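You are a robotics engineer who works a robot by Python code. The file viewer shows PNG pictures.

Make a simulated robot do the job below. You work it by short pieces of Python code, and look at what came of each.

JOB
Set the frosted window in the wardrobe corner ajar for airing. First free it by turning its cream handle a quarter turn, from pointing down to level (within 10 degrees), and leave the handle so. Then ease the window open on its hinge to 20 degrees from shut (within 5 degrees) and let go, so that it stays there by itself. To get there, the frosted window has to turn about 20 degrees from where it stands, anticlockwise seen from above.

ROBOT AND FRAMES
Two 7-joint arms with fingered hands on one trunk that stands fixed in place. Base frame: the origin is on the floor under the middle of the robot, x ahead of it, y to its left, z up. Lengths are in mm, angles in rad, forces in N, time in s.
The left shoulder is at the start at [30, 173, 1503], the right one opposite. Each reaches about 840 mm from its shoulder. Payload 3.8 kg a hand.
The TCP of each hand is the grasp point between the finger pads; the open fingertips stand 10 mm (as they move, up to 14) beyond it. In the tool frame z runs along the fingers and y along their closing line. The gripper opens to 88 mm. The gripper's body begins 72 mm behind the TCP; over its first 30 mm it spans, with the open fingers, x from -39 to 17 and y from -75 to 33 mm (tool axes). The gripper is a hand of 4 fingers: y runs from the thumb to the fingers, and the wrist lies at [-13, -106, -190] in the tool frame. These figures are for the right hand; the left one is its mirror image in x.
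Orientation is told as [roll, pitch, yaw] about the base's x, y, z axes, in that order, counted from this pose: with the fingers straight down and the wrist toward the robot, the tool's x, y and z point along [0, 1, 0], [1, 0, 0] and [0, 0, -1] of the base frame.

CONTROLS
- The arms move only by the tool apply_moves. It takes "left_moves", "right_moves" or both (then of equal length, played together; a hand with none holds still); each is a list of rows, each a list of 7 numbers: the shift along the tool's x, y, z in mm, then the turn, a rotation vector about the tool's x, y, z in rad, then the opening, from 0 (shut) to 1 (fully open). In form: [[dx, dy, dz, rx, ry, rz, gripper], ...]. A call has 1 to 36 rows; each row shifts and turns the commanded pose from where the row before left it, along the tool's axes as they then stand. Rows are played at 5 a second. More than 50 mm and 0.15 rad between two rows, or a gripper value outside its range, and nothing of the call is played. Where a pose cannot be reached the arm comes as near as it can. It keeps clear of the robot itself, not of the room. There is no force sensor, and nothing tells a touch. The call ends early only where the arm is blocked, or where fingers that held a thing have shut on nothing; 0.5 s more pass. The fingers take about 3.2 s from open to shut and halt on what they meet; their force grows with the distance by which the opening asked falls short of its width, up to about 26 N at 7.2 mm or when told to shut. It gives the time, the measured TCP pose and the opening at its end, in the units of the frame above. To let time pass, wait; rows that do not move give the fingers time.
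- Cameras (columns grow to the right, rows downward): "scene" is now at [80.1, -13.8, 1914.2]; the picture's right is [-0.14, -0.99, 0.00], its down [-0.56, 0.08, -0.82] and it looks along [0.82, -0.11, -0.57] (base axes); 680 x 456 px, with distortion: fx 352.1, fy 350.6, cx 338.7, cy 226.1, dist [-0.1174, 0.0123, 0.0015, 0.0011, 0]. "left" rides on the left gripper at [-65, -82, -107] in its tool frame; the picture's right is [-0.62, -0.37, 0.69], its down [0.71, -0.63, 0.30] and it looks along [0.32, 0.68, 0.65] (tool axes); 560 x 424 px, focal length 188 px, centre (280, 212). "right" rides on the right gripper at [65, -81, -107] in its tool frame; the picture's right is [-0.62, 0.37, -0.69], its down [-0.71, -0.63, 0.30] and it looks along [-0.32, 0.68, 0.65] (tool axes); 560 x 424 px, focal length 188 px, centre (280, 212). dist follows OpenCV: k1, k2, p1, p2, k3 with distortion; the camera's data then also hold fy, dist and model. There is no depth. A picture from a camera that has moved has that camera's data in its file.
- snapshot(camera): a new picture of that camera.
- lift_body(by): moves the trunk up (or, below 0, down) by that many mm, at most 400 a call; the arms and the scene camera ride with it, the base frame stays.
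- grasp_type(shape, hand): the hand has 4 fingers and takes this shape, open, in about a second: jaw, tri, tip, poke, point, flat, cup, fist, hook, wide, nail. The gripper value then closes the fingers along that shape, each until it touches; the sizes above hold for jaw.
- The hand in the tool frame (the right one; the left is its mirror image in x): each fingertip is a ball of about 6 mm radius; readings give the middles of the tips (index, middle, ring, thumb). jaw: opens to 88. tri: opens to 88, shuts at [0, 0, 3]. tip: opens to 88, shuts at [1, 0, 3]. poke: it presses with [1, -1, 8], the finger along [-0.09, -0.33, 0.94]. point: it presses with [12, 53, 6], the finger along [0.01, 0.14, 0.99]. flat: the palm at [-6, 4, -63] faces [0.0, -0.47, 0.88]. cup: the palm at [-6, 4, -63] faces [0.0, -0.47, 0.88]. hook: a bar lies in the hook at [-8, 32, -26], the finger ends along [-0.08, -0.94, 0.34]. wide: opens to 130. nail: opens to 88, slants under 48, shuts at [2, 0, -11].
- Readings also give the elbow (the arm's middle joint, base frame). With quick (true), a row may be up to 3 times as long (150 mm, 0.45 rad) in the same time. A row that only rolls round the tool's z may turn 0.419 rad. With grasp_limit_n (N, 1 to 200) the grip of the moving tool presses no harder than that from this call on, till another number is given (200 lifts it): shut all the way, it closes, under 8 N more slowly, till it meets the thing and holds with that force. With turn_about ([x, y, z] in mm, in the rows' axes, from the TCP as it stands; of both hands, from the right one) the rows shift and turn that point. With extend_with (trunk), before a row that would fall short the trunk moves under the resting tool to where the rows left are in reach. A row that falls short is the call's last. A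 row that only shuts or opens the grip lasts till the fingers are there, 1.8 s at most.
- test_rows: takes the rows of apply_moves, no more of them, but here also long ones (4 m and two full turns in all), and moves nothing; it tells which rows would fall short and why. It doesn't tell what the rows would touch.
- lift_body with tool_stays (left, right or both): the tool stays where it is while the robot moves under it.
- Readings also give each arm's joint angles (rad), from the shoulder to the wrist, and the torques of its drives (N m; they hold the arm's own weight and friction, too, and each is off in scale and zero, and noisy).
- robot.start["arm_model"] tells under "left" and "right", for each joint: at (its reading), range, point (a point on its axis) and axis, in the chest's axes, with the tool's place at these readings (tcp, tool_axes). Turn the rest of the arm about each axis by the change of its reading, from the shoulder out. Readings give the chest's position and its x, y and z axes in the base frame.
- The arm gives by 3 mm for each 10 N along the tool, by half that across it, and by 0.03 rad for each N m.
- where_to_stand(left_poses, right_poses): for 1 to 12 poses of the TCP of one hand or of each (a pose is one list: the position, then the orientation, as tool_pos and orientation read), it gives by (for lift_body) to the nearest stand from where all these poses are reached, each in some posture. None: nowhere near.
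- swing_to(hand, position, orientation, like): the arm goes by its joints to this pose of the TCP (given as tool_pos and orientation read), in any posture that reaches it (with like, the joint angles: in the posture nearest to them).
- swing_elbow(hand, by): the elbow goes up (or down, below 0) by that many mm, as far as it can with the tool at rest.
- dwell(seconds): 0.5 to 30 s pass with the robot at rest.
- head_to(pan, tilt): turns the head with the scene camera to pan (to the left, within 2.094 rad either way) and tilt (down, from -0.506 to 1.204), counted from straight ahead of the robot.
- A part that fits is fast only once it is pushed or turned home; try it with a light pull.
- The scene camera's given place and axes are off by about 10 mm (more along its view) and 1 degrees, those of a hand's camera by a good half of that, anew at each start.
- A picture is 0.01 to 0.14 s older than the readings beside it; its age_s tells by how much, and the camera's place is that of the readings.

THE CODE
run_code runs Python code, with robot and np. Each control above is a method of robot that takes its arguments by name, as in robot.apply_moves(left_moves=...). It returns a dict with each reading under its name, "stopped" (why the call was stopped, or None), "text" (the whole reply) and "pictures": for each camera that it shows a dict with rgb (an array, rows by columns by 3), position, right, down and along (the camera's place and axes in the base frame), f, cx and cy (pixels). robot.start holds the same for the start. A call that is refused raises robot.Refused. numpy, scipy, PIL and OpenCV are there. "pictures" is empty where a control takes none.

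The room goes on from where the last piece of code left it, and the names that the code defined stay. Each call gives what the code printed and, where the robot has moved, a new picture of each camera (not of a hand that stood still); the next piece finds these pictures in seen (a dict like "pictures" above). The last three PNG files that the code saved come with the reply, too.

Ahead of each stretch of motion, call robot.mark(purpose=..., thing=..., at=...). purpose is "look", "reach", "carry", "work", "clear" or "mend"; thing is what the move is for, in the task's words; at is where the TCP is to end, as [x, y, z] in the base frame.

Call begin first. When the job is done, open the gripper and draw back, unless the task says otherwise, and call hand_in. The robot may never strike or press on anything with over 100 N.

Request:
begin()

```text
The code runs in /workdir/runs/start0.
clock: 0.0
left_tool_pos: [359.9, 52.3, 1787.8]
left_orientation: [0.0, 0.001, -0.002]
left_finger_gap: 87.4
left_shape: jaw
left_fingertips: [[-5.2, 48.8, 2.3], [8.7, 50.0, 3.5], [23.2, 49.4, -0.1], [0.7, -51.4, 1.1]]
left_joint angles: [-0.728, 0.077, 0.157, 1.312, -0.705, 1.539, 0.709]
left_joint torques: [-1.81, -4.0, 1.58, -4.53, -0.22, -0.41, 0.04]
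left_elbow: [70.6, 243.5, 1814.9]
right_tool_pos: [376.1, -277.1, 1773.0]
right_orientation: [-0.002, 0.0, 0.0]
right_finger_gap: 87.7
right_shape: jaw
right_fingertips: [[5.4, 49.4, 2.0], [-9.0, 50.3, 3.5], [-23.3, 49.8, -0.6], [0.1, -50.6, 0.1]]
right_joint angles: [0.065, -0.161, 0.202, 1.326, -0.344, 1.351, -0.005]
right_joint torques: [-1.38, -4.38, 2.02, -4.66, 0.02, -0.5, 0.02]
right_elbow: [11.7, -276.6, 1808.9]
trunk travel left (down, up): [-510.0, 80.0]
chest position: [-0.5, 0.4, 1503.5]
chest axes: [[1.0, 0.0, -0.0002], [0.0, 1.0, 0.0001], [0.0002, -0.0001, 1.0]]
head pan, tilt: [-0.136, 0.602]
at 0 s; pictures: scene, right, left
```

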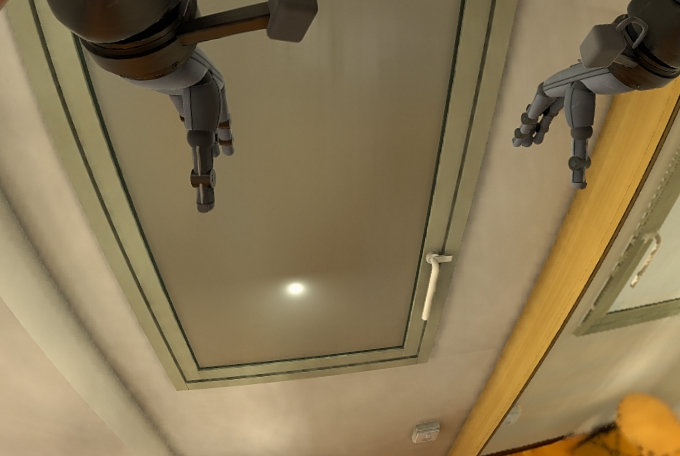

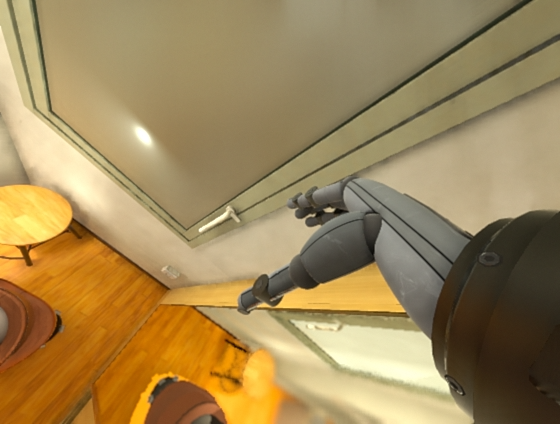

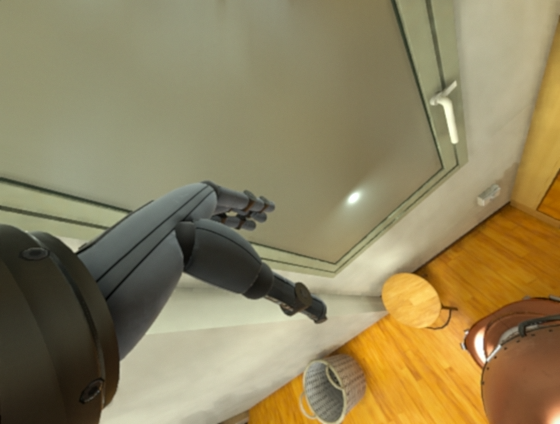

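```python
import numpy as np, cv2
from PIL import Image
S=robot.start
print(S.keys())
for k,v in S['pictures'].items():
    print(k,{a:(b if a!='rgb' else b.shape) for a,b in v.items()})
print(S['arm_model'])
def crop(p,box,s,name):
    im=Image.fromarray(p['rgb']).crop(box)
    im=im.resize((im.width*s,im.height*s),Image.BICUBIC); im.save(name)
P0=S['pictures']
crop(P0['scene'],(390,230,490,340),8,'a.png')
crop(P0['right'],(175,180,275,260),8,'b.png')
crop(P0['left'],(400,60,500,170),8,'c.png')
```

```text
dict_keys(['stopped', 'text', 'clock', 'left_tool_pos', 'left_orientation', 'left_finger_gap', 'left_shape', 'left_fingertips', 'left_joint angles', 'left_joint torques', 'left_elbow', 'right_tool_pos', 'right_orientation', 'right_finger_gap', 'right_shape', 'right_fingertips', 'right_joint angles', 'right_joint torques', 'right_elbow', 'trunk travel left (down, up)', 'chest position', 'chest axes', 'head pan, tilt', 'pictures', 'arm_model'])
scene {'position': array([  80.1,  -13.8, 1914.2]), 'right': array([-0.1365, -0.9906,  0.    ]), 'down': array([-0.5607,  0.0773, -0.8244]), 'along': array([ 0.8167, -0.1125, -0.566 ]), 'f': 352.1, 'cx': 338.7, 'cy': 226.1, 'fy': 350.6, 'dist': array([-0.1174,  0.0123,  0.0015,  0.0011,  0.    ]), 'model': 'radial', 'age_s': 0.028, 'rgb': (456, 680, 3)}
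right {'position': array([ 295.9, -212.1, 1881.5]), 'right': array([ 0.3686, -0.6203,  0.6924]), 'down': array([-0.6305, -0.7141, -0.3041]), 'along': array([ 0.683 , -0.3245, -0.6543]), 'f': 187.6, 'cx': 280.0, 'cy': 212.0, 'age_s': 0.05, 'rgb': (424, 560, 3)}
left {'position': array([ 277.2,  -13.3, 1893.4]), 'right': array([-0.3695, -0.6195, -0.6925]), 'down': array([-0.6302,  0.7148, -0.3032]), 'along': array([ 0.6829,  0.3244, -0.6546]), 'f': 187.6, 'cx': 280.0, 'cy': 212.0, 'age_s': 0.051, 'rgb': (424, 560, 3)}
{'left': {'at': [-0.72728, 0.07662, 0.15638, 1.31179, -0.70511, 1.53868, 0.70808], 'range': [[-2.25147, 2.25147], [-1.46608, 2.05949], [-2.56563, 2.56563], [0.03491, 2.56563], [-2.86234, 2.86234], [-2.00713, 2.00713], [-3.00197, 3.00197]], 'point': [[29.8, 119.3, -148.3], [29.8, 173.5, 0.3], [35.3, 202.0, 92.5], [70.6, 241.7, 314.7], [126.4, 196.7, 386.8], [253.0, 65.2, 474.1], [295.1, 65.2, 418.2]], 'axis': [[-0.0001, 0.343, 0.9394], [0.6649, 0.7016, -0.2561], [-0.057, -0.2941, -0.9541], [0.7729, 0.5919, -0.2287], [-0.6255, 0.65, -0.4315], [0.5194, 0.7597, 0.3914], [-0.6019, 0.0002, 0.7986]], 'slides': [False, False, False, False, False, False, False], 'tcp': [358.9, 52.6, 284.3], 'tool_axes': [[0.0001, 1.0, -0.0001], [1.0, -0.0001, 0.0002], [0.0002, -0.0001, -1.0]]}, 'right': {'at': [0.06405, -0.15987, 0.20228, 1.3268, -0.34348, 1.35088, -0.00489], 'range': [[-2.25147, 2.25147], [-1.46608, 2.05949], [-2.56563, 2.56563], [0.03491, 2.56563], [-2.86234, 2.86234], [-2.00713, 2.00713], [-3.00197, 3.00197]], 'point': [[29.8, -119.1, -148.3], [29.8, -173.4, 0.3], [14.4, -205.2, 90.3], [13.2, -276.7, 307.3], [86.1, -289.1, 377.0], [270.4, -290.1, 460.7], [312.5, -290.1, 404.8]], 'axis': [[0.0001, 0.3429, -0.9394], [0.0639, 0.9375, 0.3422], [-0.159, -0.3289, 0.9309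], [-0.1354, 0.9412, 0.3094], [0.9106, -0.0049, 0.4133], [0.0041, 1.0, 0.0029], [0.6019, -0.0001, -0.7986]], 'slides': [False, False, False, False, False, False, False], 'tcp': [376.3, -277.5, 270.9], 'tool_axes': [[0.0001, 1.0, -0.0001], [1.0, -0.0001, 0.0001], [0.0001, -0.0001, -1.0]]}}
at 0 s; pictures: a.png, b.png, c.png
```

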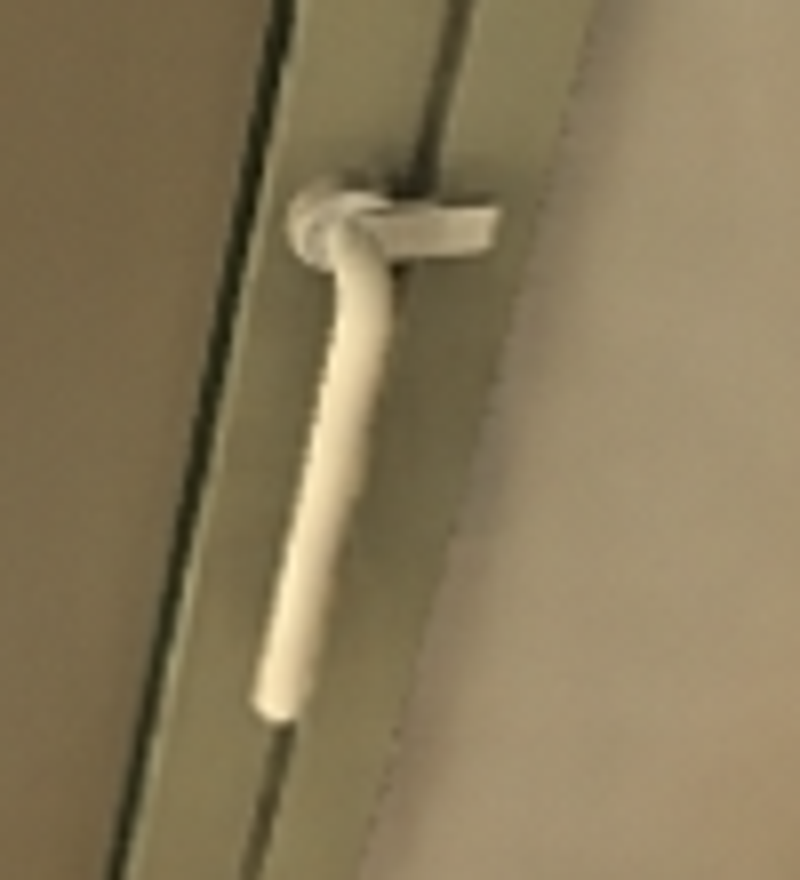

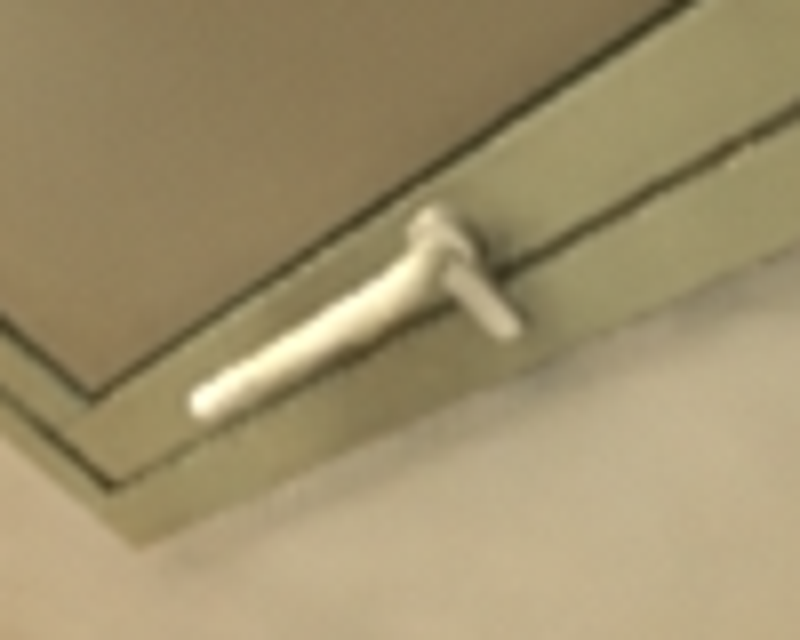

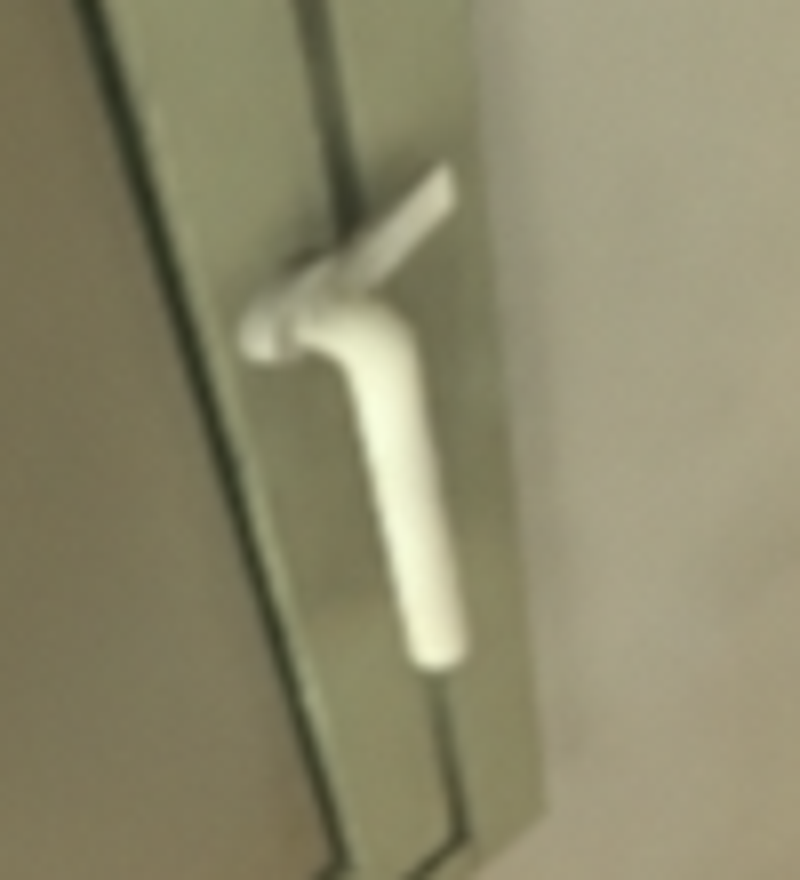

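```python
def ray(p,u,v):
    if 'dist' in p:
        K=np.array([[p['f'],0,p['cx']],[0,p['fy'],p['cy']],[0,0,1]])
        x,y=cv2.undistortPointsIter(np.array([[[u,v]]],float),K,np.array(p['dist']),None,None,(3,100,1e-10))[0,0]
    else:
        x,y=(u-p['cx'])/p['f'],(v-p['cy'])/p['f']
    d=x*np.array(p['right'])+y*np.array(p['down'])+np.array(p['along'])
    return np.array(p['position']),d/np.linalg.norm(d)
def proj(p,X):
    X=np.atleast_2d(X)-p['position']
    c=np.stack([X@p['right'],X@p['down'],X@p['along']],1)
    if 'dist' in p:
        K=np.array([[p['f'],0,p['cx']],[0,p['fy'],p['cy']],[0,0,1]])
        return cv2.projectPoints(c,np.zeros(3),np.zeros(3),K,np.array(p['dist']))[0][:,0]
    return np.stack([c[:,0]/c[:,2]*p['f']+p['cx'],c[:,1]/c[:,2]*p['f']+p['cy']],1)
def tri(obs):
    A=np.zeros((3,3));b=np.zeros(3);R=[]
    for p,(u,v) in obs:
        o,d=ray(p,u,v);M=np.eye(3)-np.outer(d,d);A+=M;b+=M@o;R.append((o,M))
    X=np.linalg.solve(A,b)
    return X.round(1),[round(float(np.linalg.norm(M@(X-o))),1) for o,M in R]
def cc(box,s,x,y): return (box[0]+x/s-0.5,box[1]+y/s-0.5)
s,r,l=P0['scene'],P0['right'],P0['left']
bs,br,bl=(390,230),(175,180),(400,60)
for n,a,b,c in [('tip',(277,708),(203,404),(438,655)),('tongue',(497,228),(513,332),(450,183)),('hub',(335,225),(440,240),(295,315)),('bend',(365,280),(415,280),(380,345))]:
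    print(n,tri([(s,cc(bs,8,*a)),(r,cc(br,8,*b)),(l,cc(bl,8,*c))]))
crop(s,(0,0,680,456),2,'a.png');crop(r,(0,0,560,424),2,'b.png');crop(l,(0,0,560,424),2,'c.png')
```

```text
tip (array([ 579.2, -284. , 1286.7]), [7.1, 5.9, 6.3])
tongue (array([ 600.1, -325.9, 1444.5]), [5.4, 4.2, 5.5])
hub (array([ 606.8, -284.7, 1443.9]), [6.5, 5.0, 5.6])
bend (array([ 586.4, -286.4, 1440.8]), [7.7, 6.4, 9.7])
at 0 s; pictures: a.png, b.png, c.png
```

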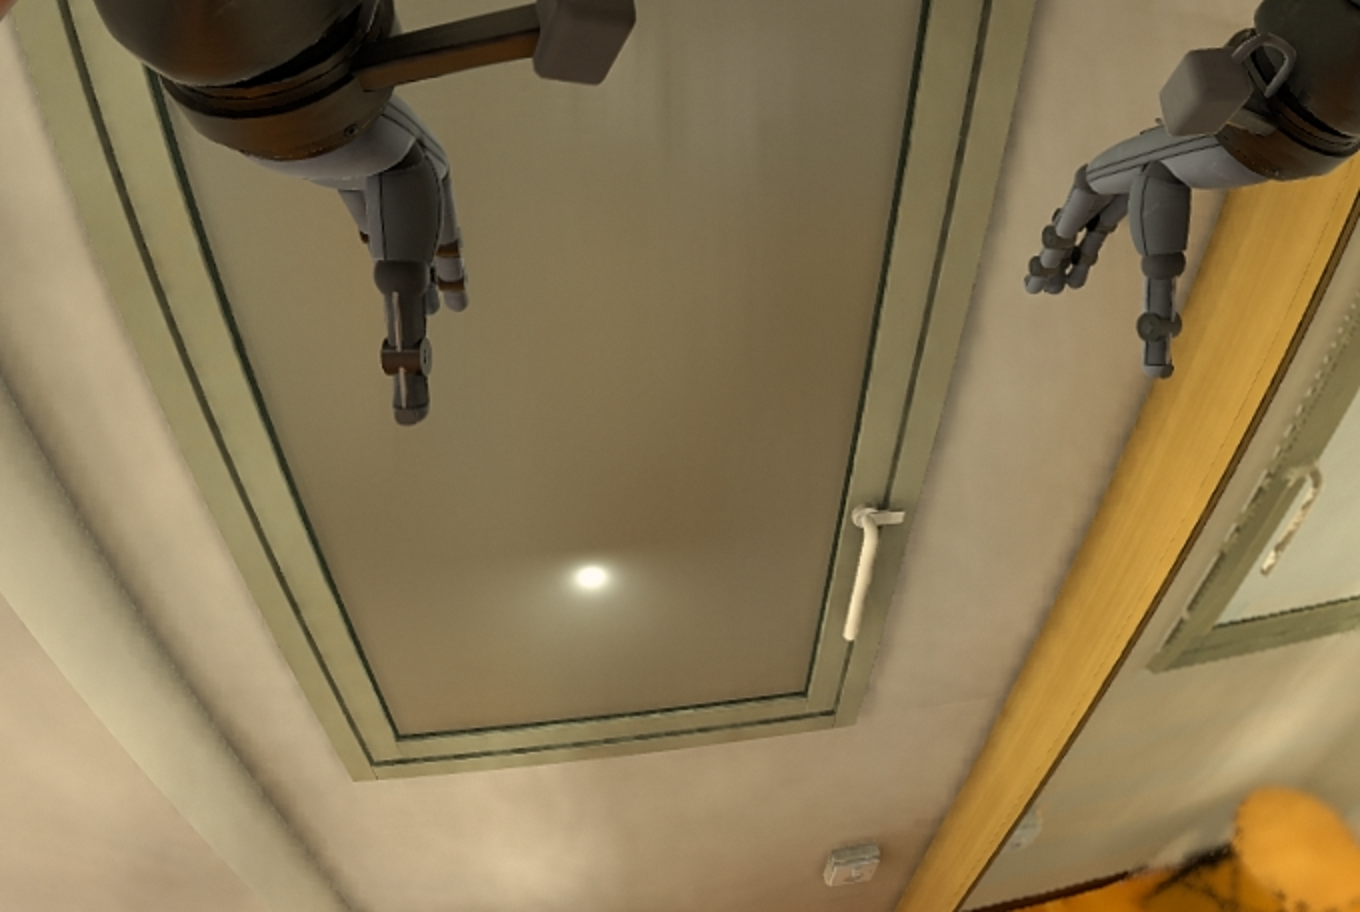

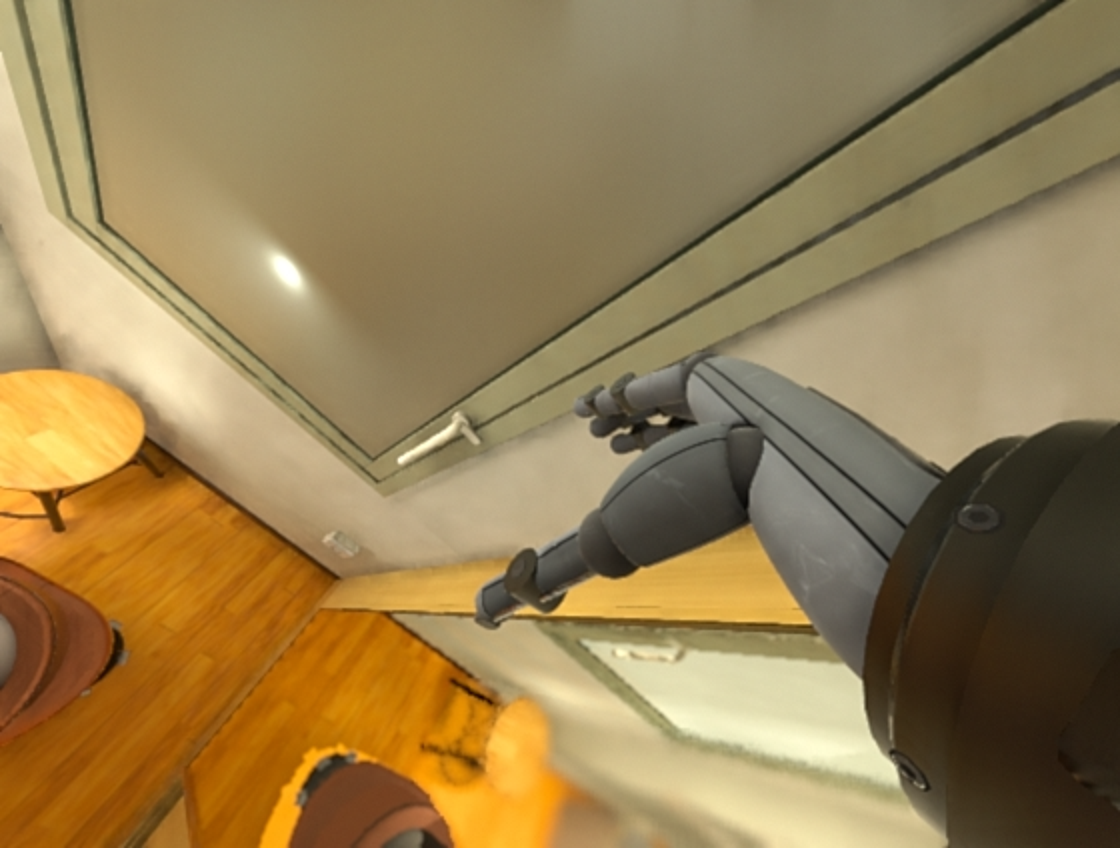

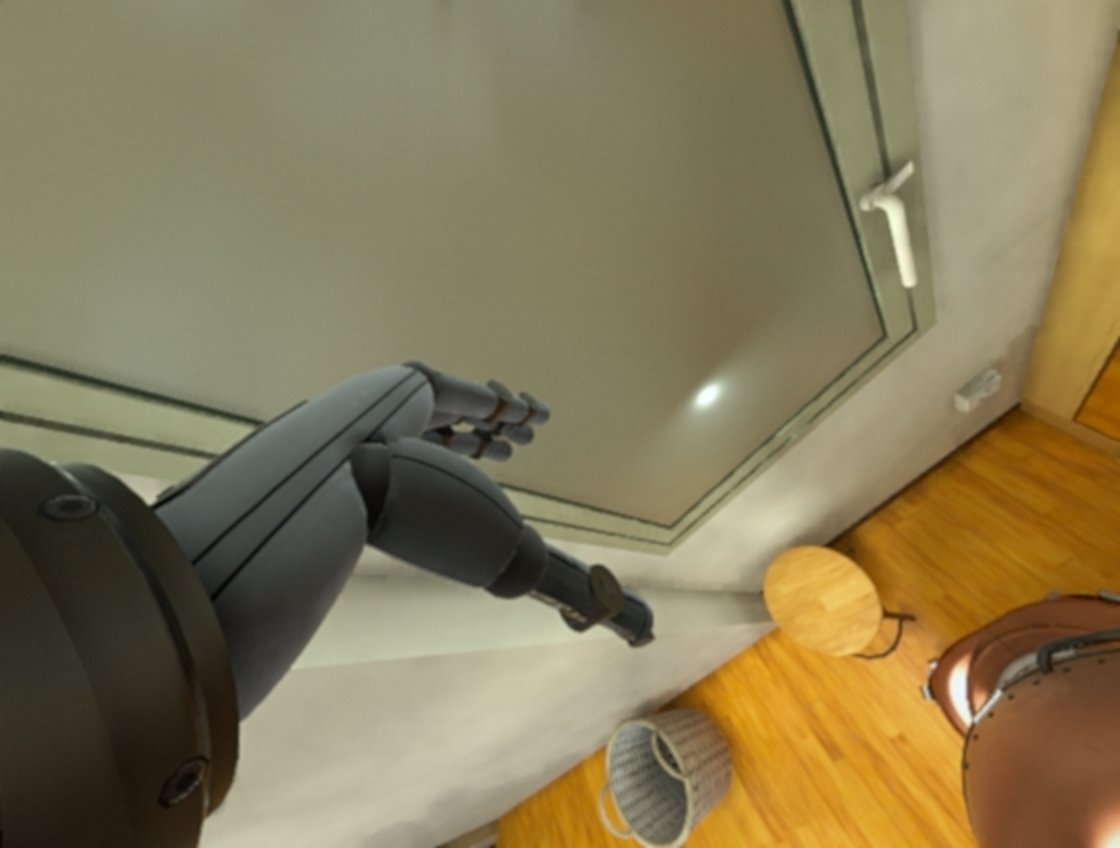

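```python
def c2(x,y): return (x/2-0.5,y/2-0.5)
pts={'glassBL':((398,738),(103,222),(671,527)),'glassBR':((807,693),(374,459),(885,337)),
'sashBL':((373,765),(70,218),(668,544)),'sashBR':((836,712),(378,482),(916,330)),
'frameBL':((354,781),(50,211),(667,554)),'frameBR':((855,725),(385,496),(936,322)),'socket':((852,865),(341,545),(978,390))}
for n,(a,b,c) in pts.items():
    print(n,tri([(s,c2(*a)),(r,c2(*b)),(l,c2(*c))]),tri([(r,c2(*b)),(l,c2(*c))]))
def onplane(p,uv,n,d):
    o,v=ray(p,*uv);t=(d-o@n)/(v@n);return o+t*v
Z=np.array([0,0,1.])
for p,uv in [(r,(338,578)),(r,(318,609)),(r,(183,765)),(l,(1020,405)),(l,(1119,460)),(r,(150,440)),(l,(830,543))]:
    print(onplane(p,c2(*uv),Z,0).round())
crop(s,(160,340,240,400),10,'a.png');crop(s,(380,320,460,380),10,'b.png');crop(l,(400,130,490,200),10,'c.png')
```

```text
glassBL (array([ 621.5,  264.9, 1119.4]), [12.1, 8.8, 11.4]) (array([ 635.4,  281. , 1075.2]), [6.7, 6.7])
glassBR (array([ 616.2, -262.4, 1134.1]), [8.7, 8.0, 10.5]) (array([ 635.5, -274.5, 1079.3]), [5.3, 5.3])
sashBL (array([ 613.5,  308.9, 1074.9]), [11.8, 9.1, 9.9]) (array([ 631. ,  333.2, 1017.8]), [4.7, 4.7])
sashBR (array([ 600. , -301.5, 1106.7]), [8.7, 7.9, 8.9]) (array([ 618.3, -316.5, 1050. ]), [3.7, 3.7])
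frameBL (array([ 609.1,  338.7, 1049.2]), [12.1, 8.3, 11.1]) (array([ 618.3,  352.2, 1012.9]), [6.9, 6.9])
frameBR (array([ 602.7, -337.2, 1067.4]), [8.7, 7.3, 7.1]) (array([ 615.7, -351.6, 1023.8]), [3.3, 3.3])
socket (array([ 578.3, -398.1,  659.9]), [14.8, 13.7, 9.0]) (array([ 601.3, -431.8,  537.3]), [2.5, 2.5])
[ 623. -603.    0.]
[ 499. -622.    0.]
[  -4. -613.    0.]
[ 614. -614.    0.]
[ 360. -599.    0.]
[631. 219.   0.]
[611. 146.   0.]
at 0 s; pictures: a.png, b.png, c.png
```

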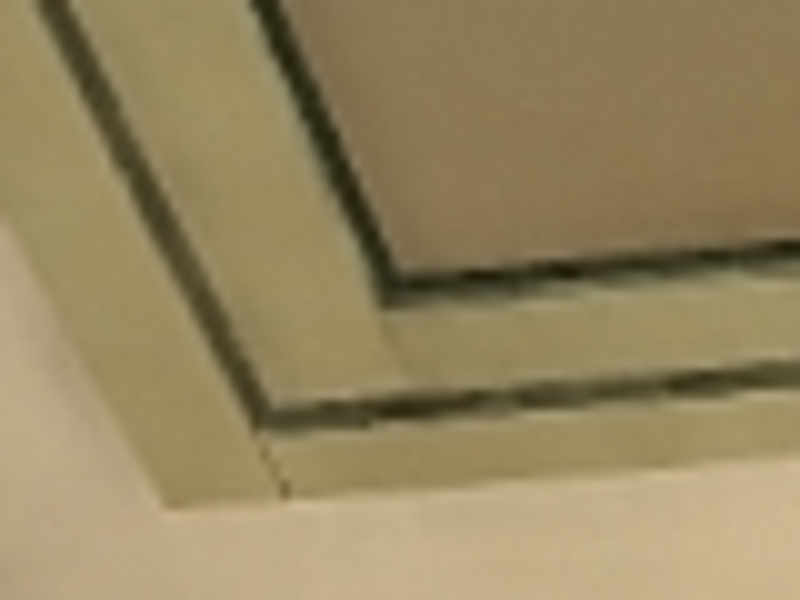

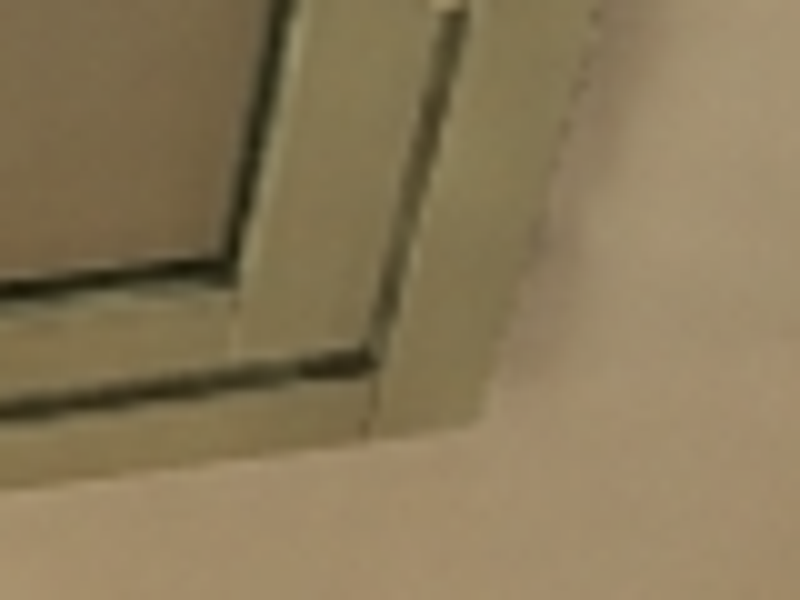

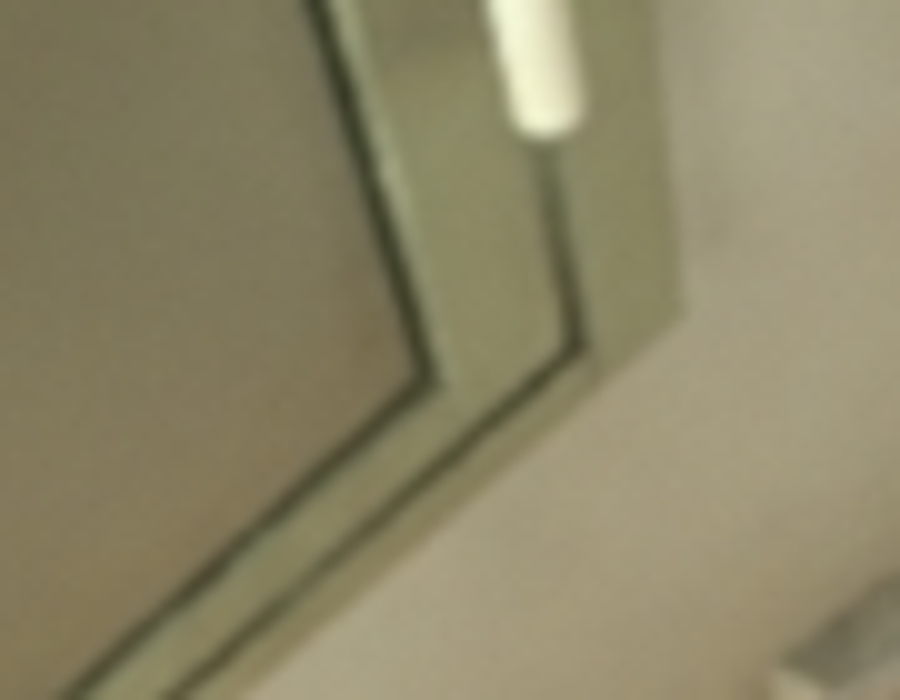

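```python
from scipy.ndimage import map_coordinates, gaussian_filter
from scipy.optimize import least_squares
from scipy.spatial.transform import Rotation as Rot
def darkline(p,a,b,n=14,w=3.0):
    g=p['rgb'].astype(float).mean(2)
    o,d1=ray(p,*a);_,d2=ray(p,*b)
    out=[]
    for t in np.linspace(0,1,n):
        f=lambda t:proj(p,o+500*((1-t)*d1+t*d2))[0]
        c=f(t);tg=f(t+0.01)-c;tg/=np.linalg.norm(tg);nn=np.array([-tg[1],tg[0]])
        ss=np.arange(-w,w+.01,.1)
        pr=np.mean([map_coordinates(g,[(c[1]+k*tg[1]+ss*nn[1]),(c[0]+k*tg[0]+ss*nn[0])],order=3,mode='nearest') for k in np.arange(-3,3.1,1)],0)
        pr=gaussian_filter(pr,5,mode='nearest')
        i=pr.argmin()
        if 2<i<len(ss)-3: out.append(c+ss[i]*nn)
    return np.array(out)
L={('scene','gapL'):((68,10),(365,750)),('scene','gapR'):((985,10),(889,490)),('scene','gapB'):((390,763),(825,713)),
('scene','gasL'):((172,135),(392,725)),('scene','gasR'):((925,10),(809,680)),('scene','gasB'):((410,736),(795,694)),
('right','gapL'):((22,10),(67,205)),('right','gapR'):((1110,78),(500,416)),('right','gapB'):((82,228),(368,473)),
('right','gasL'):((68,10),(100,210)),('right','gasR'):((1045,10),(480,388)),('right','gasB'):((115,232),(362,448)),
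('left','gapL'):((10,416),(205,453)),('left','gapR'):((857,10),(886,165)),('left','gapB'):((685,530),(905,340)),
('left','gasL'):((10,361),(245,419)),('left','gasR'):((789,10),(880,325)),('left','gasB'):((683,517),(875,346))}
LO=[]
for (c,n),(a,b) in L.items():
    pts_=darkline(P0[c],c2(*a),c2(*b));LO.append((c,P0[c],n,pts_));print(c,n,len(pts_),end='; ')
for n,a,b in [('gapL',(535,520),(655,542)),('gasL',(515,488),(660,524))]:
    LO.append(('left',l,n,darkline(l,c2(*a),c2(*b),6,2.5)))
PO=[]
for n,a,b,c in [('tip',(277,708),(203,404),(438,655)),('tongue',(497,228),(513,332),(450,183))]:
    PO+= [('scene',s,n,cc(bs,8,*a)),('right',r,n,cc(br,8,*b)),('left',l,n,cc(bl,8,*c))]
for c,uv in zip(['scene','right','left'],pts['socket']): PO.append((c,P0[c],'socket',c2(*uv)))
def corr(p,e):
    R=np.stack([p['right'],p['down'],p['along']],1);q=dict(p)
    q['position']=p['position']+R@e[:3];R2=R@Rot.from_rotvec(e[3:]).as_matrix()
    q['right'],q['down'],q['along']=R2.T;return q
R0=np.array([[0,1,0],[1,0,0],[0,0,-1.]]).T
def Rof(o): return Rot.from_euler('xyz',o).as_matrix()@R0
def oof(R): return Rot.from_matrix(R@R0.T).as_euler('xyz')
def tipsW(res,h): return np.array(res[h+'_tool_pos'])+np.array(res[h+'_fingertips'])@Rof(res[h+'_orientation']).T
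print()
for c in P0:
    for h in ['left','right']:
        if c in('scene',h): print(c,h,(proj(P0[c],tipsW(S,h))*2+1).round())
cams=['scene','right','left']
def solve(LO,PO,KO=[],init={}):
    names=sorted({n for _,_,n,_ in PO})
    x0=np.r_[np.zeros(18),[620,0,320,-310,1060,8,275,-270,1100]]
    for n in names: x0=np.r_[x0,tri([(p,uv) for c,p,m,uv in PO if m==n])[0]]
    def res(x):
        E={c:x[6*i:6*i+6] for i,c in enumerate(cams)}
        d,psi,yl,yr,zb,g,gl,gr,gb=x[18:27]
        nx=np.array([np.cos(psi),np.sin(psi),0]);ny=np.array([-np.sin(psi),np.cos(psi),0])
        M={'gapL':(d*nx+yl*ny,Z),'gapR':(d*nx+yr*ny,Z),'gapB':(d*nx+zb*Z,ny),'gasL':((d+g)*nx+gl*ny,Z),'gasR':((d+g)*nx+gr*ny,Z),'gasB':((d+g)*nx+gb*Z,ny)}
        out=[]
        for (c,p,n,uv),dc in zip(LO,DC):
            q=corr(p,E[c]);R=np.stack([q['right'],q['down'],q['along']],1)
            a,t=M[n];N=np.cross(a-q['position'],t);N/=np.linalg.norm(N);Nc=R.T@N
            out+=list(dc@Nc/np.hypot(*Nc[:2])*p['f']/0.5)
        for c,p,n,uv in PO:
            i=names.index(n);out+=list((proj(corr(p,E[c]),x[27+3*i:30+3*i])[0]-uv)/0.7)
        for c,p,X,uv,sg in KO: out+=list((proj(corr(p,E[c]),X)[0]-uv)/sg)
        for c in cams:
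            k=1 if c=='scene' else .6
            out+=list(E[c][:3]/(np.array([6,6,9])*k))+list(E[c][3:]/(0.011*k))
        out+=[((yl-gl)-(gr-yr))/1.,((yl-gl)-(gb-zb))/4]
        return np.array(out)
    DC=[]
    for c,p,n,uv in LO:
        R=np.stack([p['right'],p['down'],p['along']],1)
        D=np.array([ray(p,*u)[1]@R for u in uv]);DC.append(D/D[:,2:])
    o=least_squares(res,x0,loss='soft_l1',x_scale='jac')
    sd=np.sqrt(np.diag(np.linalg.inv(o.jac.T@o.jac)))
    x=o.x
    for i,c in enumerate(cams): print(c,x[6*i:6*i+3].round(1),np.degrees(x[6*i+3:6*i+6]).round(2))
    print('d,psi,yl,yr,zb,g,gl,gr,gb',x[18:27].round(3),sd[18:27].round(3))
    for i,n in enumerate(names): print(n,x[27+3*i:30+3*i].round(1),sd[27+3*i:30+3*i].round(1))
    print('rms',np.sqrt(np.mean(o.fun**2)))
    return x,{c:x[6*i:6*i+6] for i,c in enumerate(cams)}
np.set_printoptions(suppress=True,linewidth=150)
x,E=solve(LO,PO)
```

```text
scene gapL 14; scene gapR 14; scene gapB 14; scene gasL 14; scene gasR 14; scene gasB 14; right gapL 14; right gapR 14; right gapB 14; right gasL 14; right gasR 14; right gasB 14; left gapL 14; left gapR 14; left gapB 14; left gasL 14; left gasR 14; left gasB 14; 
scene left [[461. 302.]
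 [433. 306.]
 [402. 301.]
 [410. 405.]]
scene right [[1038.  289.]
 [1058.  291.]
 [1082.  284.]
 [1164.  366.]]
right right [[578. 413.]
 [594. 434.]
 [617. 453.]
 [481. 628.]]
left left [[538. 410.]
 [522. 430.]
 [500. 449.]
 [631. 625.]]
scene [-2.5 -3.   2.2] [-1.18  0.3  -0.22]
right [-0.4  2.8 -3. ] [ 0.59  0.03 -0.25]
left [-0.3 -0.5  3.6] [ 0.42 -0.33  0.12]
d,psi,yl,yr,zb,g,gl,gr,gb [ 623.298    0.004  318.941 -316.945 1050.422    9.111  275.289 -273.271 1094.552] [10.751  0.006 11.154  6.751 23.099  0.636 10.031  5.74  21.887]
socket [ 611.5 -429.5  531.4] [12.7 11.4 42.4]
tip [ 594.2 -292.3 1256.1] [10.7  6.7 18.8]
tongue [ 613.9 -334.6 1424. ] [11.3  7.8 14.4]
rms 0.47554342624474927
at 0 s; pictures: none, as the robot has not moved
```

```python
from PIL import ImageDraw
def over(p,box,sc,name,Xs,rad=None,q=None):
    im=Image.fromarray(p['rgb']).crop(box);im=im.resize((im.width*sc,im.height*sc),Image.BICUBIC);d=ImageDraw.Draw(im)
    q=q or p
    for X in Xs:
        u,v=(proj(q,X)[0]+.5-np.array(box[:2]))*sc
        rr=3 if rad is None else rad*p['f']/((X-q['position'])@q['along'])*sc
        d.ellipse([u-rr,v-rr,u+rr,v+rr],outline='red');d.point([u,v],fill='red')
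    if name: im.save(name)
    return im
a=over(s,(180,120,250,220),8,None,tipsW(S,'left'),6,corr(s,E['scene']))
b=over(s,(500,100,600,200),8,None,tipsW(S,'right'),6,corr(s,E['scene']))
im=Image.new('RGB',(a.width+b.width,800));im.paste(a,(0,0));im.paste(b,(a.width,0));im.save('a.png')
over(r,(220,170,350,330),6,'b.png',tipsW(S,'right'),6,corr(r,E['right']))
over(l,(220,170,350,330),6,'c.png',tipsW(S,'left'),6,corr(l,E['left']))
```

```text
at 0 s; pictures: a.png, b.png, c.png
```

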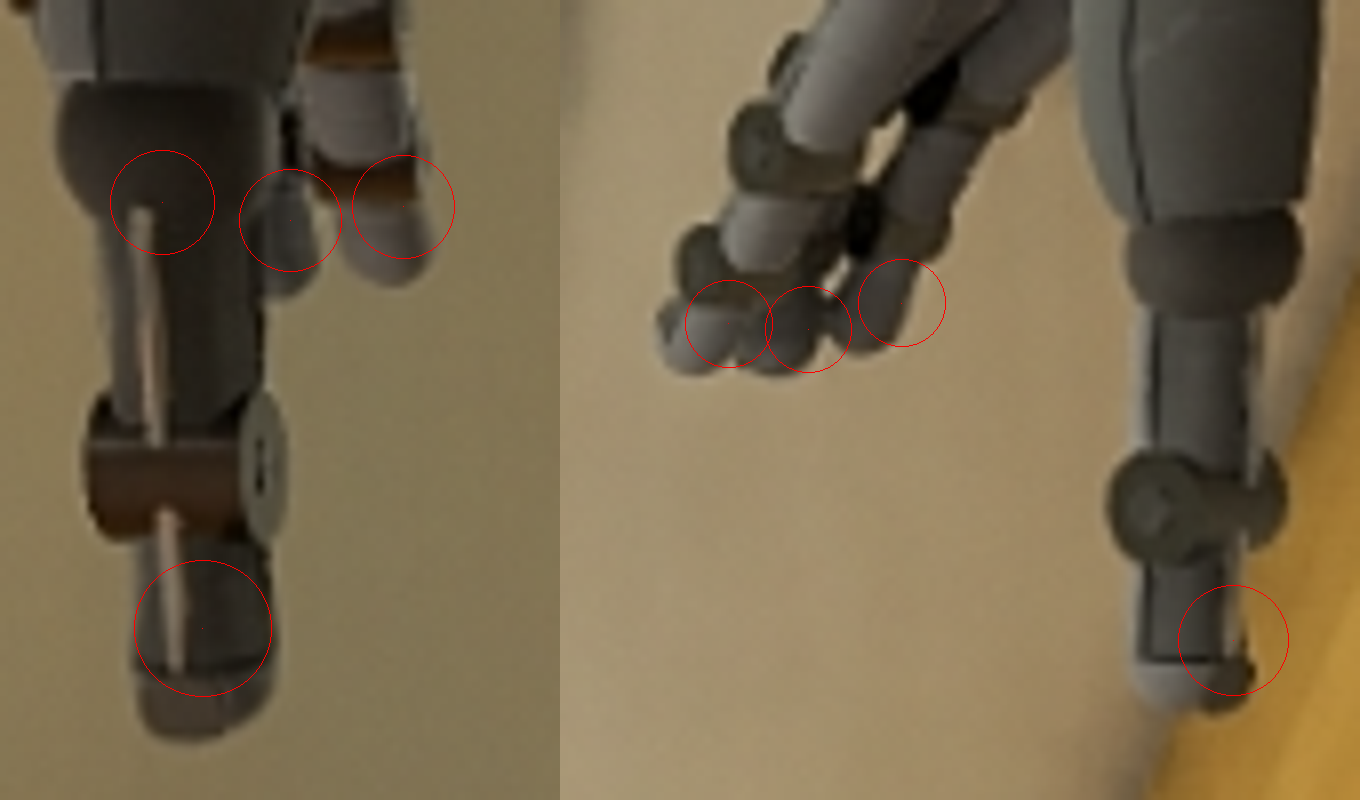

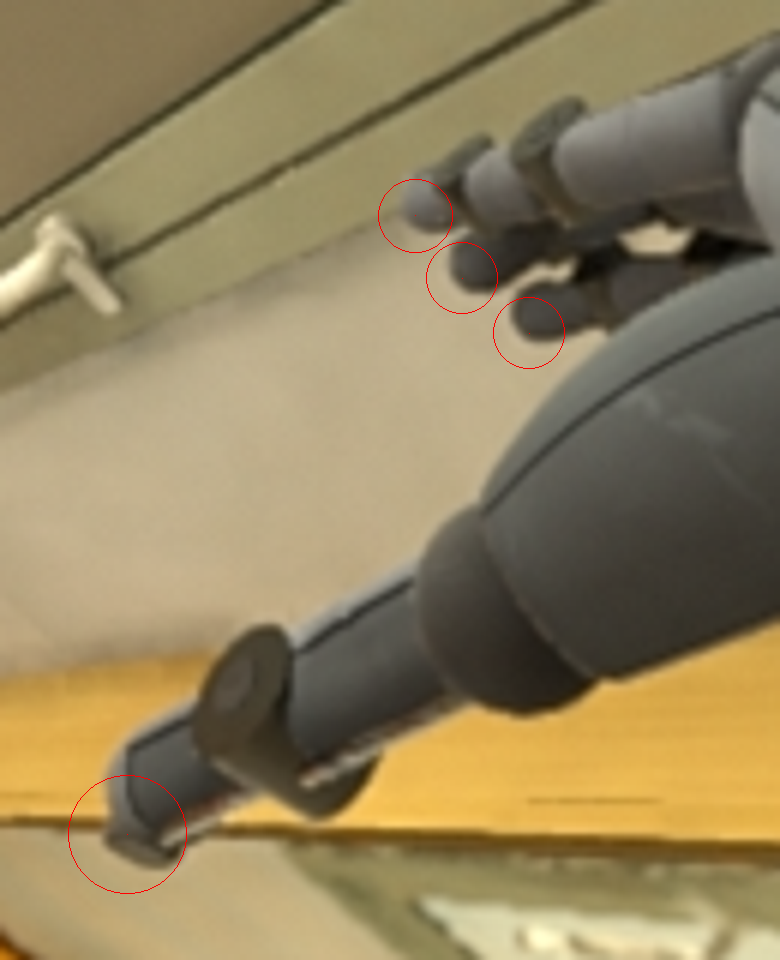

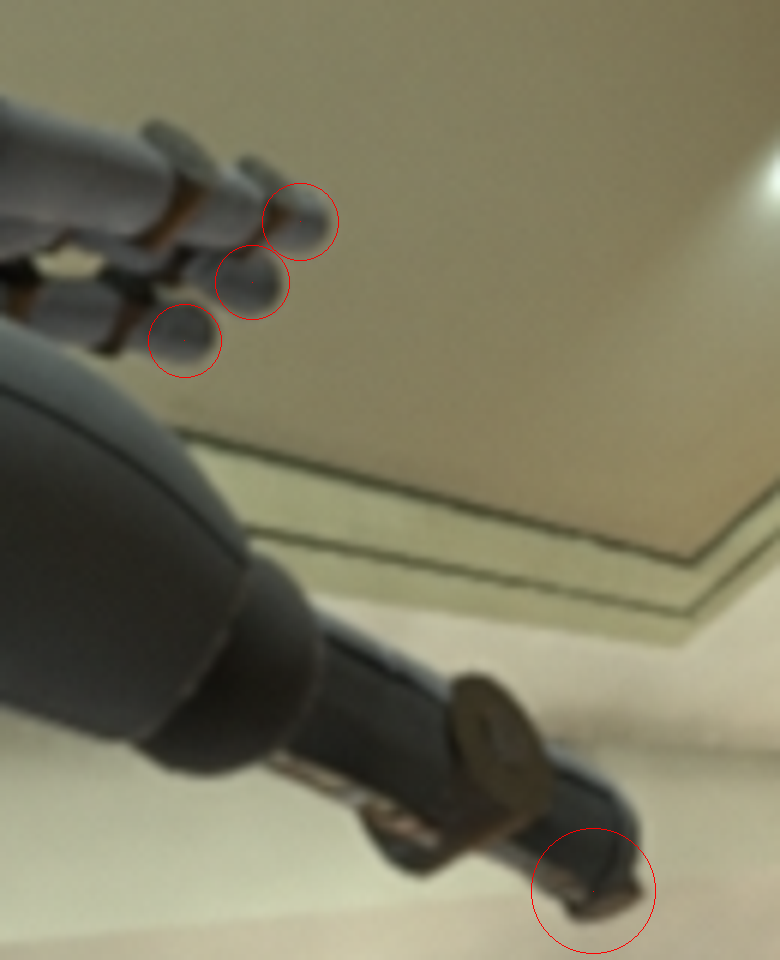

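```python
TL,TR=tipsW(S,'left'),tipsW(S,'right')
KO=[('scene',s,TL[0],cc((180,120),8,388,245),1.),('scene',s,TL[1],cc((180,120),8,277,258),1.),('scene',s,TL[3],cc((180,120),8,203,680),2.5),
('scene',s,TR[0],cc((500,100),8,695-560,340),1.),('scene',s,TR[1],cc((500,100),8,776-560,343),1.),('scene',s,TR[2],cc((500,100),8,866-560,320),1.),('scene',s,TR[3],cc((500,100),8,1192-560,668),2.5),
('right',r,TR[0],cc((220,170),6,430,203),1.),('right',r,TR[1],cc((220,170),6,478,263),1.),('right',r,TR[2],cc((220,170),6,540,313),1.),('right',r,TR[3],cc((220,170),6,145,825),3.),
('left',l,TL[0],cc((220,170),6,302,222),1.),('left',l,TL[1],cc((220,170),6,252,284),1.),('left',l,TL[2],cc((220,170),6,187,334),1.),('left',l,TL[3],cc((220,170),6,597,880),3.)]
PO+=[('scene',s,'hub',cc(bs,8,338,225)),('right',r,'hub',cc(br,8,443,243)),('left',l,'hub',cc(bl,8,298,312))]
x,E=solve(LO,PO,KO)
for c,uv in [('right',(338,578)),('right',(318,609)),('right',(183,765)),('left',(1020,405)),('left',(1119,460)),('right',(150,440)),('left',(830,543))]:
    print(onplane(corr(P0[c],E[c]),c2(*uv),Z,0).round())
```

```text
scene [-2.8 -6.5 -0.3] [-1.24  0.68  0.04]
right [-3.   4.6 -7. ] [0.39 0.15 0.05]
left [-0.6  0.5 -1. ] [ 0.78 -0.17  0.43]
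d,psi,yl,yr,zb,g,gl,gr,gb [ 613.669   -0.004  314.38  -310.319 1068.3      9.066  271.619 -267.518 1111.502] [3.437 0.004 3.079 2.942 6.451 0.593 2.84  2.683 6.089]
hub [ 606.6 -289.9 1437.8] [4.8 2.7 5.3]
socket [ 598.7 -425.9  557.9] [ 7.3  6.5 22.7]
tip [ 581.6 -290.1 1272.4] [4.8 2.9 7.4]
tongue [ 599.9 -331.  1437.6] [4.8 3.3 5.4]
rms 0.5061079882103948
[ 628. -599.    0.]
[ 504. -618.    0.]
[   0. -610.    0.]
[ 621. -615.    0.]
[ 366. -596.    0.]
[634. 225.   0.]
[628. 146.   0.]
at 0 s; pictures: none, as the robot has not moved
```

```python
X_,Y_=np.eye(3)[0],np.eye(3)[1]
def rows_from(p0,Ra,poses):
    rows=[];p=np.array(p0,float);R=Ra
    for q,Rq,g in poses:
        rows.append([*map(float,R.T@(q-p)),*map(float,Rot.from_matrix(R.T@Rq).as_rotvec()),float(g)]);p,R=np.array(q,float),Rq
    return rows
def about(p,R,c,ax,a):
    M=Rot.from_rotvec(np.array(ax)*a).as_matrix();return c+M@(p-c),M@R
RA=np.stack([Z,-Y_,X_],1);RB=np.stack([-Z,Y_,X_],1)
hub=np.array([607,-290,1438.]);hinge=np.array([640,314,0.])
pc=np.array(S['right_tool_pos']);Rc=Rof(S['right_orientation'])
for nm,Rg in [('A',RA),('B',RB)]:
    G=np.array([584,-290,1318.])
    poses=[(G-80*X_,Rg,.6),(G,Rg,.6)]
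    for a in np.linspace(0,np.pi/2,7)[1:]: poses.append((*about(G,Rg,hub,X_,a),0))
    p1,R1,_=poses[-1]
    for a in np.radians([5,10,15,20]): poses.append((*about(p1,R1,hinge,Z,a),0))
    t=robot.test_rows(right_moves=rows_from(pc,Rc,poses));print(nm,t)
    print(poses[-1][0])
```

```text
A {'stopped': None, 'text': 'right hand would fall short: row 1 (row 1: joint 4 at its end (1 is at the shoulder); short by 200.0 mm and 0.89 rad; another posture of the arm reaches the last pose; with extend_with the robot looks for a place from which the rows are in reach)\nright fingertips at the last pose, as now bent (base frame): [[757.0, -164.0, 1390.0], [753.0, -150.0, 1389.0], [746.0, -138.0, 1389.0], [754.0, -159.0, 1489.0]]', 'right hand would fall short': 'row 1 (row 1: joint 4 at its end (1 is at the shoulder); short by 200.0 mm and 0.89 rad; another posture of the arm reaches the last pose; with extend_with the robot looks for a place from which the rows are in reach)', 'right fingertips at the last pose, as now bent (base frame)': [[757.0, -164.0, 1390.0], [753.0, -150.0, 1389.0], [746.0, -138.0, 1389.0], [754.0, -159.0, 1489.0]], 'pictures': {}}
[ 752.91496261 -159.96435649 1438.        ]
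B {'stopped': None, 'text': 'every row is in reach\nright fingertips at the last pose, as now bent (base frame): [[754.0, -154.0, 1488.0], [759.0, -167.0, 1489.0], [761.0, -181.0, 1489.0], [754.0, -159.0, 1389.0]]', 'every row is in reach': '', 'right fingertips at the last pose, as now bent (base frame)': [[754.0, -154.0, 1488.0], [759.0, -167.0, 1489.0], [761.0, -181.0, 1489.0], [754.0, -159.0, 1389.0]], 'pictures': {}}
[ 752.91496261 -159.96435649 1438.        ]
at 0 s; pictures: scene
```

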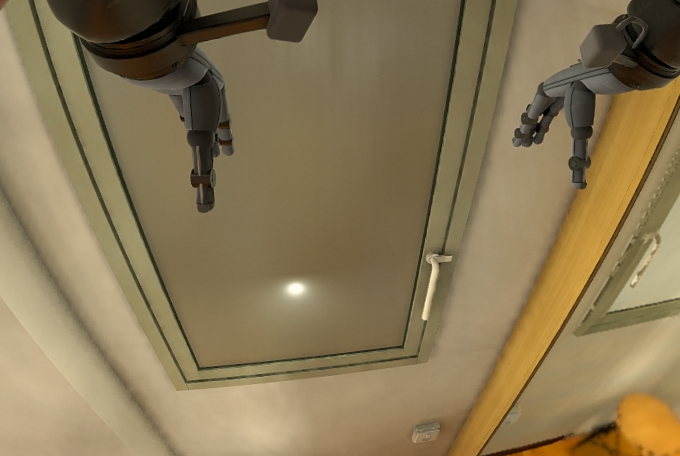

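```python
AM=S['arm_model']['right'];chest=np.array(S['chest position'])
def fk(q):
    R=np.eye(3);t=np.zeros(3);P=[]
    for i in range(7):
        p=np.array(AM['point'][i]);a=np.array(AM['axis'][i]);P.append(R@p+t+chest)
        M=Rot.from_rotvec(a/np.linalg.norm(a)*(q[i]-AM['at'][i])).as_matrix()
        t=t+R@(p-M@p);R=R@M
    return R@np.array(AM['tcp'])+t+chest,R@np.array(AM['tool_axes']).T,P
def ik(q,p,R):
    q=np.array(q,float)
    def e(q):
        a,B,_=fk(q);return np.r_[(p-a)/300,Rot.from_matrix(R@B.T).as_rotvec()]
    for _ in range(15):
        e0=e(q);J=np.stack([(e(q+1e-5*np.eye(7)[i])-e0)/1e-5 for i in range(7)],1)
        q-=np.linalg.pinv(J)@e0
    return q
def ease(n,k=.25):
    t=(np.arange(n)+.5)/n;v=np.minimum(1,np.minimum(t,1-t)/k);return np.cumsum(v)/v.sum()
def interp(p0,Ra,p1,Rb,g0,g1,n):
    w=Rot.from_matrix(Ra.T@Rb).as_rotvec()
    return [(p0+(p1-p0)*u,Ra@Rot.from_rotvec(w*u).as_matrix(),g0+(g1-g0)*u) for u in ease(n)]
G=np.array([582,-290,1313.]);PRE=G-65*X_
ap=interp(pc,Rc,PRE,RB,1,.6,20)
poses=ap+[(G,RB,.6)]
for a in np.linspace(0,np.pi/2,7)[1:]: poses.append((*about(G,RB,hub,X_,a),0))
p1,R1,_=poses[-1]
for a in np.radians([5,10,15,20]): poses.append((*about(p1,R1,hinge,Z,a),0))
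q=S['right_joint angles']
for p,R,g in poses:
    q=ik(q,p,R);_,_,P=fk(q);print(p.round(),q.round(2),P[3].round(),P[5].round())
print(robot.test_rows(right_moves=rows_from(pc,Rc,poses))['text'])
```

```text
[ 377. -277. 1770.] [ 0.06 -0.17  0.2   1.36 -0.34  1.32 -0.01] [  10. -276. 1811.] [ 270. -289. 1959.]
[ 380. -277. 1761.] [ 0.06 -0.19  0.19  1.42 -0.34  1.26 -0.04] [   2. -276. 1810.] [ 268. -287. 1947.]
[ 385. -278. 1745.] [ 0.06 -0.23  0.17  1.52 -0.34  1.15 -0.09] [  -9. -276. 1809.] [ 266. -285. 1928.]
[ 391. -278. 1724.] [ 0.05 -0.27  0.14  1.65 -0.35  1.   -0.15] [ -22. -276. 1807.] [ 263. -282. 1900.]
[ 400. -279. 1696.] [ 0.04 -0.31  0.09  1.81 -0.36  0.8  -0.24] [ -35. -276. 1804.] [ 259. -280. 1862.]
[ 409. -280. 1666.] [ 0.02 -0.34  0.04  1.97 -0.39  0.59 -0.34] [ -44. -279. 1802.] [ 255. -280. 1820.]
[ 418. -281. 1635.] [-0.01 -0.34 -0.03  2.11 -0.41  0.37 -0.45] [ -46. -283. 1800.] [ 253. -282. 1777.]
[ 428. -282. 1604.] [-0.06 -0.33 -0.14  2.23 -0.44  0.15 -0.57] [ -41. -290. 1798.] [ 252. -286. 1732.]
[ 437. -283. 1574.] [-0.17 -0.29 -0.31  2.33 -0.5  -0.07 -0.68] [ -27. -302. 1796.] [ 252. -292. 1688.]
[ 447. -284. 1543.] [-0.32 -0.22 -0.55  2.4  -0.64 -0.3  -0.73] [  -4. -312. 1795.] [ 254. -299. 1643.]
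[ 456. -284. 1512.] [-0.37 -0.09 -0.73  2.44 -0.81 -0.58 -0.74] [  36. -305. 1800.] [ 257. -308. 1598.]
[ 465. -285. 1482.] [-0.32  0.12 -0.83  2.44 -0.91 -0.9  -0.77] [  96. -287. 1800.] [ 263. -319. 1553.]
[ 475. -286. 1451.] [-0.23  0.35 -0.86  2.41 -0.96 -1.21 -0.85] [ 163. -271. 1783.] [ 270. -331. 1509.]
[ 484. -287. 1420.] [-0.12  0.55 -0.84  2.35 -0.98 -1.44 -0.96] [ 219. -267. 1749.] [ 279. -344. 1466.]
[ 494. -288. 1390.] [-0.02  0.72 -0.8   2.26 -1.01 -1.61 -1.08] [ 261. -270. 1709.] [ 291. -359. 1424.]
[ 502. -289. 1362.] [ 0.05  0.86 -0.77  2.15 -1.03 -1.71 -1.18] [ 288. -275. 1671.] [ 302. -372. 1388.]
[ 509. -289. 1341.] [ 0.1   0.95 -0.75  2.06 -1.06 -1.77 -1.26] [ 303. -280. 1641.] [ 313. -382. 1360.]
[ 513. -290. 1325.] [ 0.14  1.02 -0.74  1.99 -1.07 -1.81 -1.31] [ 312. -282. 1620.] [ 321. -390. 1341.]
[ 516. -290. 1316.] [ 0.15  1.06 -0.74  1.94 -1.08 -1.82 -1.34] [ 316. -284. 1608.] [ 326. -394. 1329.]
[ 517. -290. 1313.] [ 0.16  1.07 -0.74  1.93 -1.08 -1.83 -1.35] [ 317. -284. 1604.] [ 327. -396. 1326.]
[ 582. -290. 1313.] [ 0.15  1.11 -0.69  1.71 -1.01 -1.69 -1.2 ] [ 324. -276. 1592.] [ 392. -396. 1326.]
[ 582. -258. 1317.] [ 0.18  1.13 -0.57  1.73 -0.95 -1.77 -1.09] [ 326. -279. 1582.] [ 392. -363. 1302.]
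[ 582. -228. 1330.] [ 0.2   1.14 -0.43  1.76 -0.89 -1.84 -0.98] [ 327. -280. 1577.] [ 392. -326. 1288.]
[ 582. -202. 1350.] [ 0.22  1.14 -0.3   1.81 -0.82 -1.9  -0.87] [ 326. -281. 1576.] [ 392. -285. 1284.]
[ 582. -182. 1376.] [ 0.24  1.12 -0.16  1.86 -0.73 -1.95 -0.75] [ 325. -284. 1580.] [ 392. -246. 1290.]
[ 582. -169. 1406.] [ 0.27  1.09 -0.01  1.92 -0.64 -1.98 -0.63] [ 321. -289. 1587.] [ 392. -209. 1307.]
[ 582. -165. 1438.] [ 0.31  1.05  0.15  1.97 -0.53 -2.   -0.5 ] [ 314. -297. 1596.] [ 392. -178. 1332.]
[ 624. -168. 1438.] [ 0.31  1.08  0.14  1.8  -0.57 -1.85 -0.37] [ 317. -297. 1588.] [ 436. -197. 1332.]
[ 666. -168. 1438.] [ 0.31  1.13  0.13  1.59 -0.62 -1.7  -0.24] [ 323. -292. 1574.] [ 481. -213. 1332.]
[ 708. -164. 1438.] [ 0.29  1.21  0.12  1.34 -0.68 -1.56 -0.09] [ 331. -281. 1551.] [ 528. -225. 1332.]
[ 749. -156. 1438.] [ 0.26  1.33  0.11  1.02 -0.75 -1.41  0.1 ] [ 341. -262. 1517.] [ 575. -233. 1332.]
every row is in reach
right fingertips at the last pose, as now bent (base frame): [[750.0, -151.0, 1488.0], [756.0, -163.0, 1489.0], [758.0, -178.0, 1489.0], [751.0, -155.0, 1389.0]]
at 0 s; pictures: scene
```

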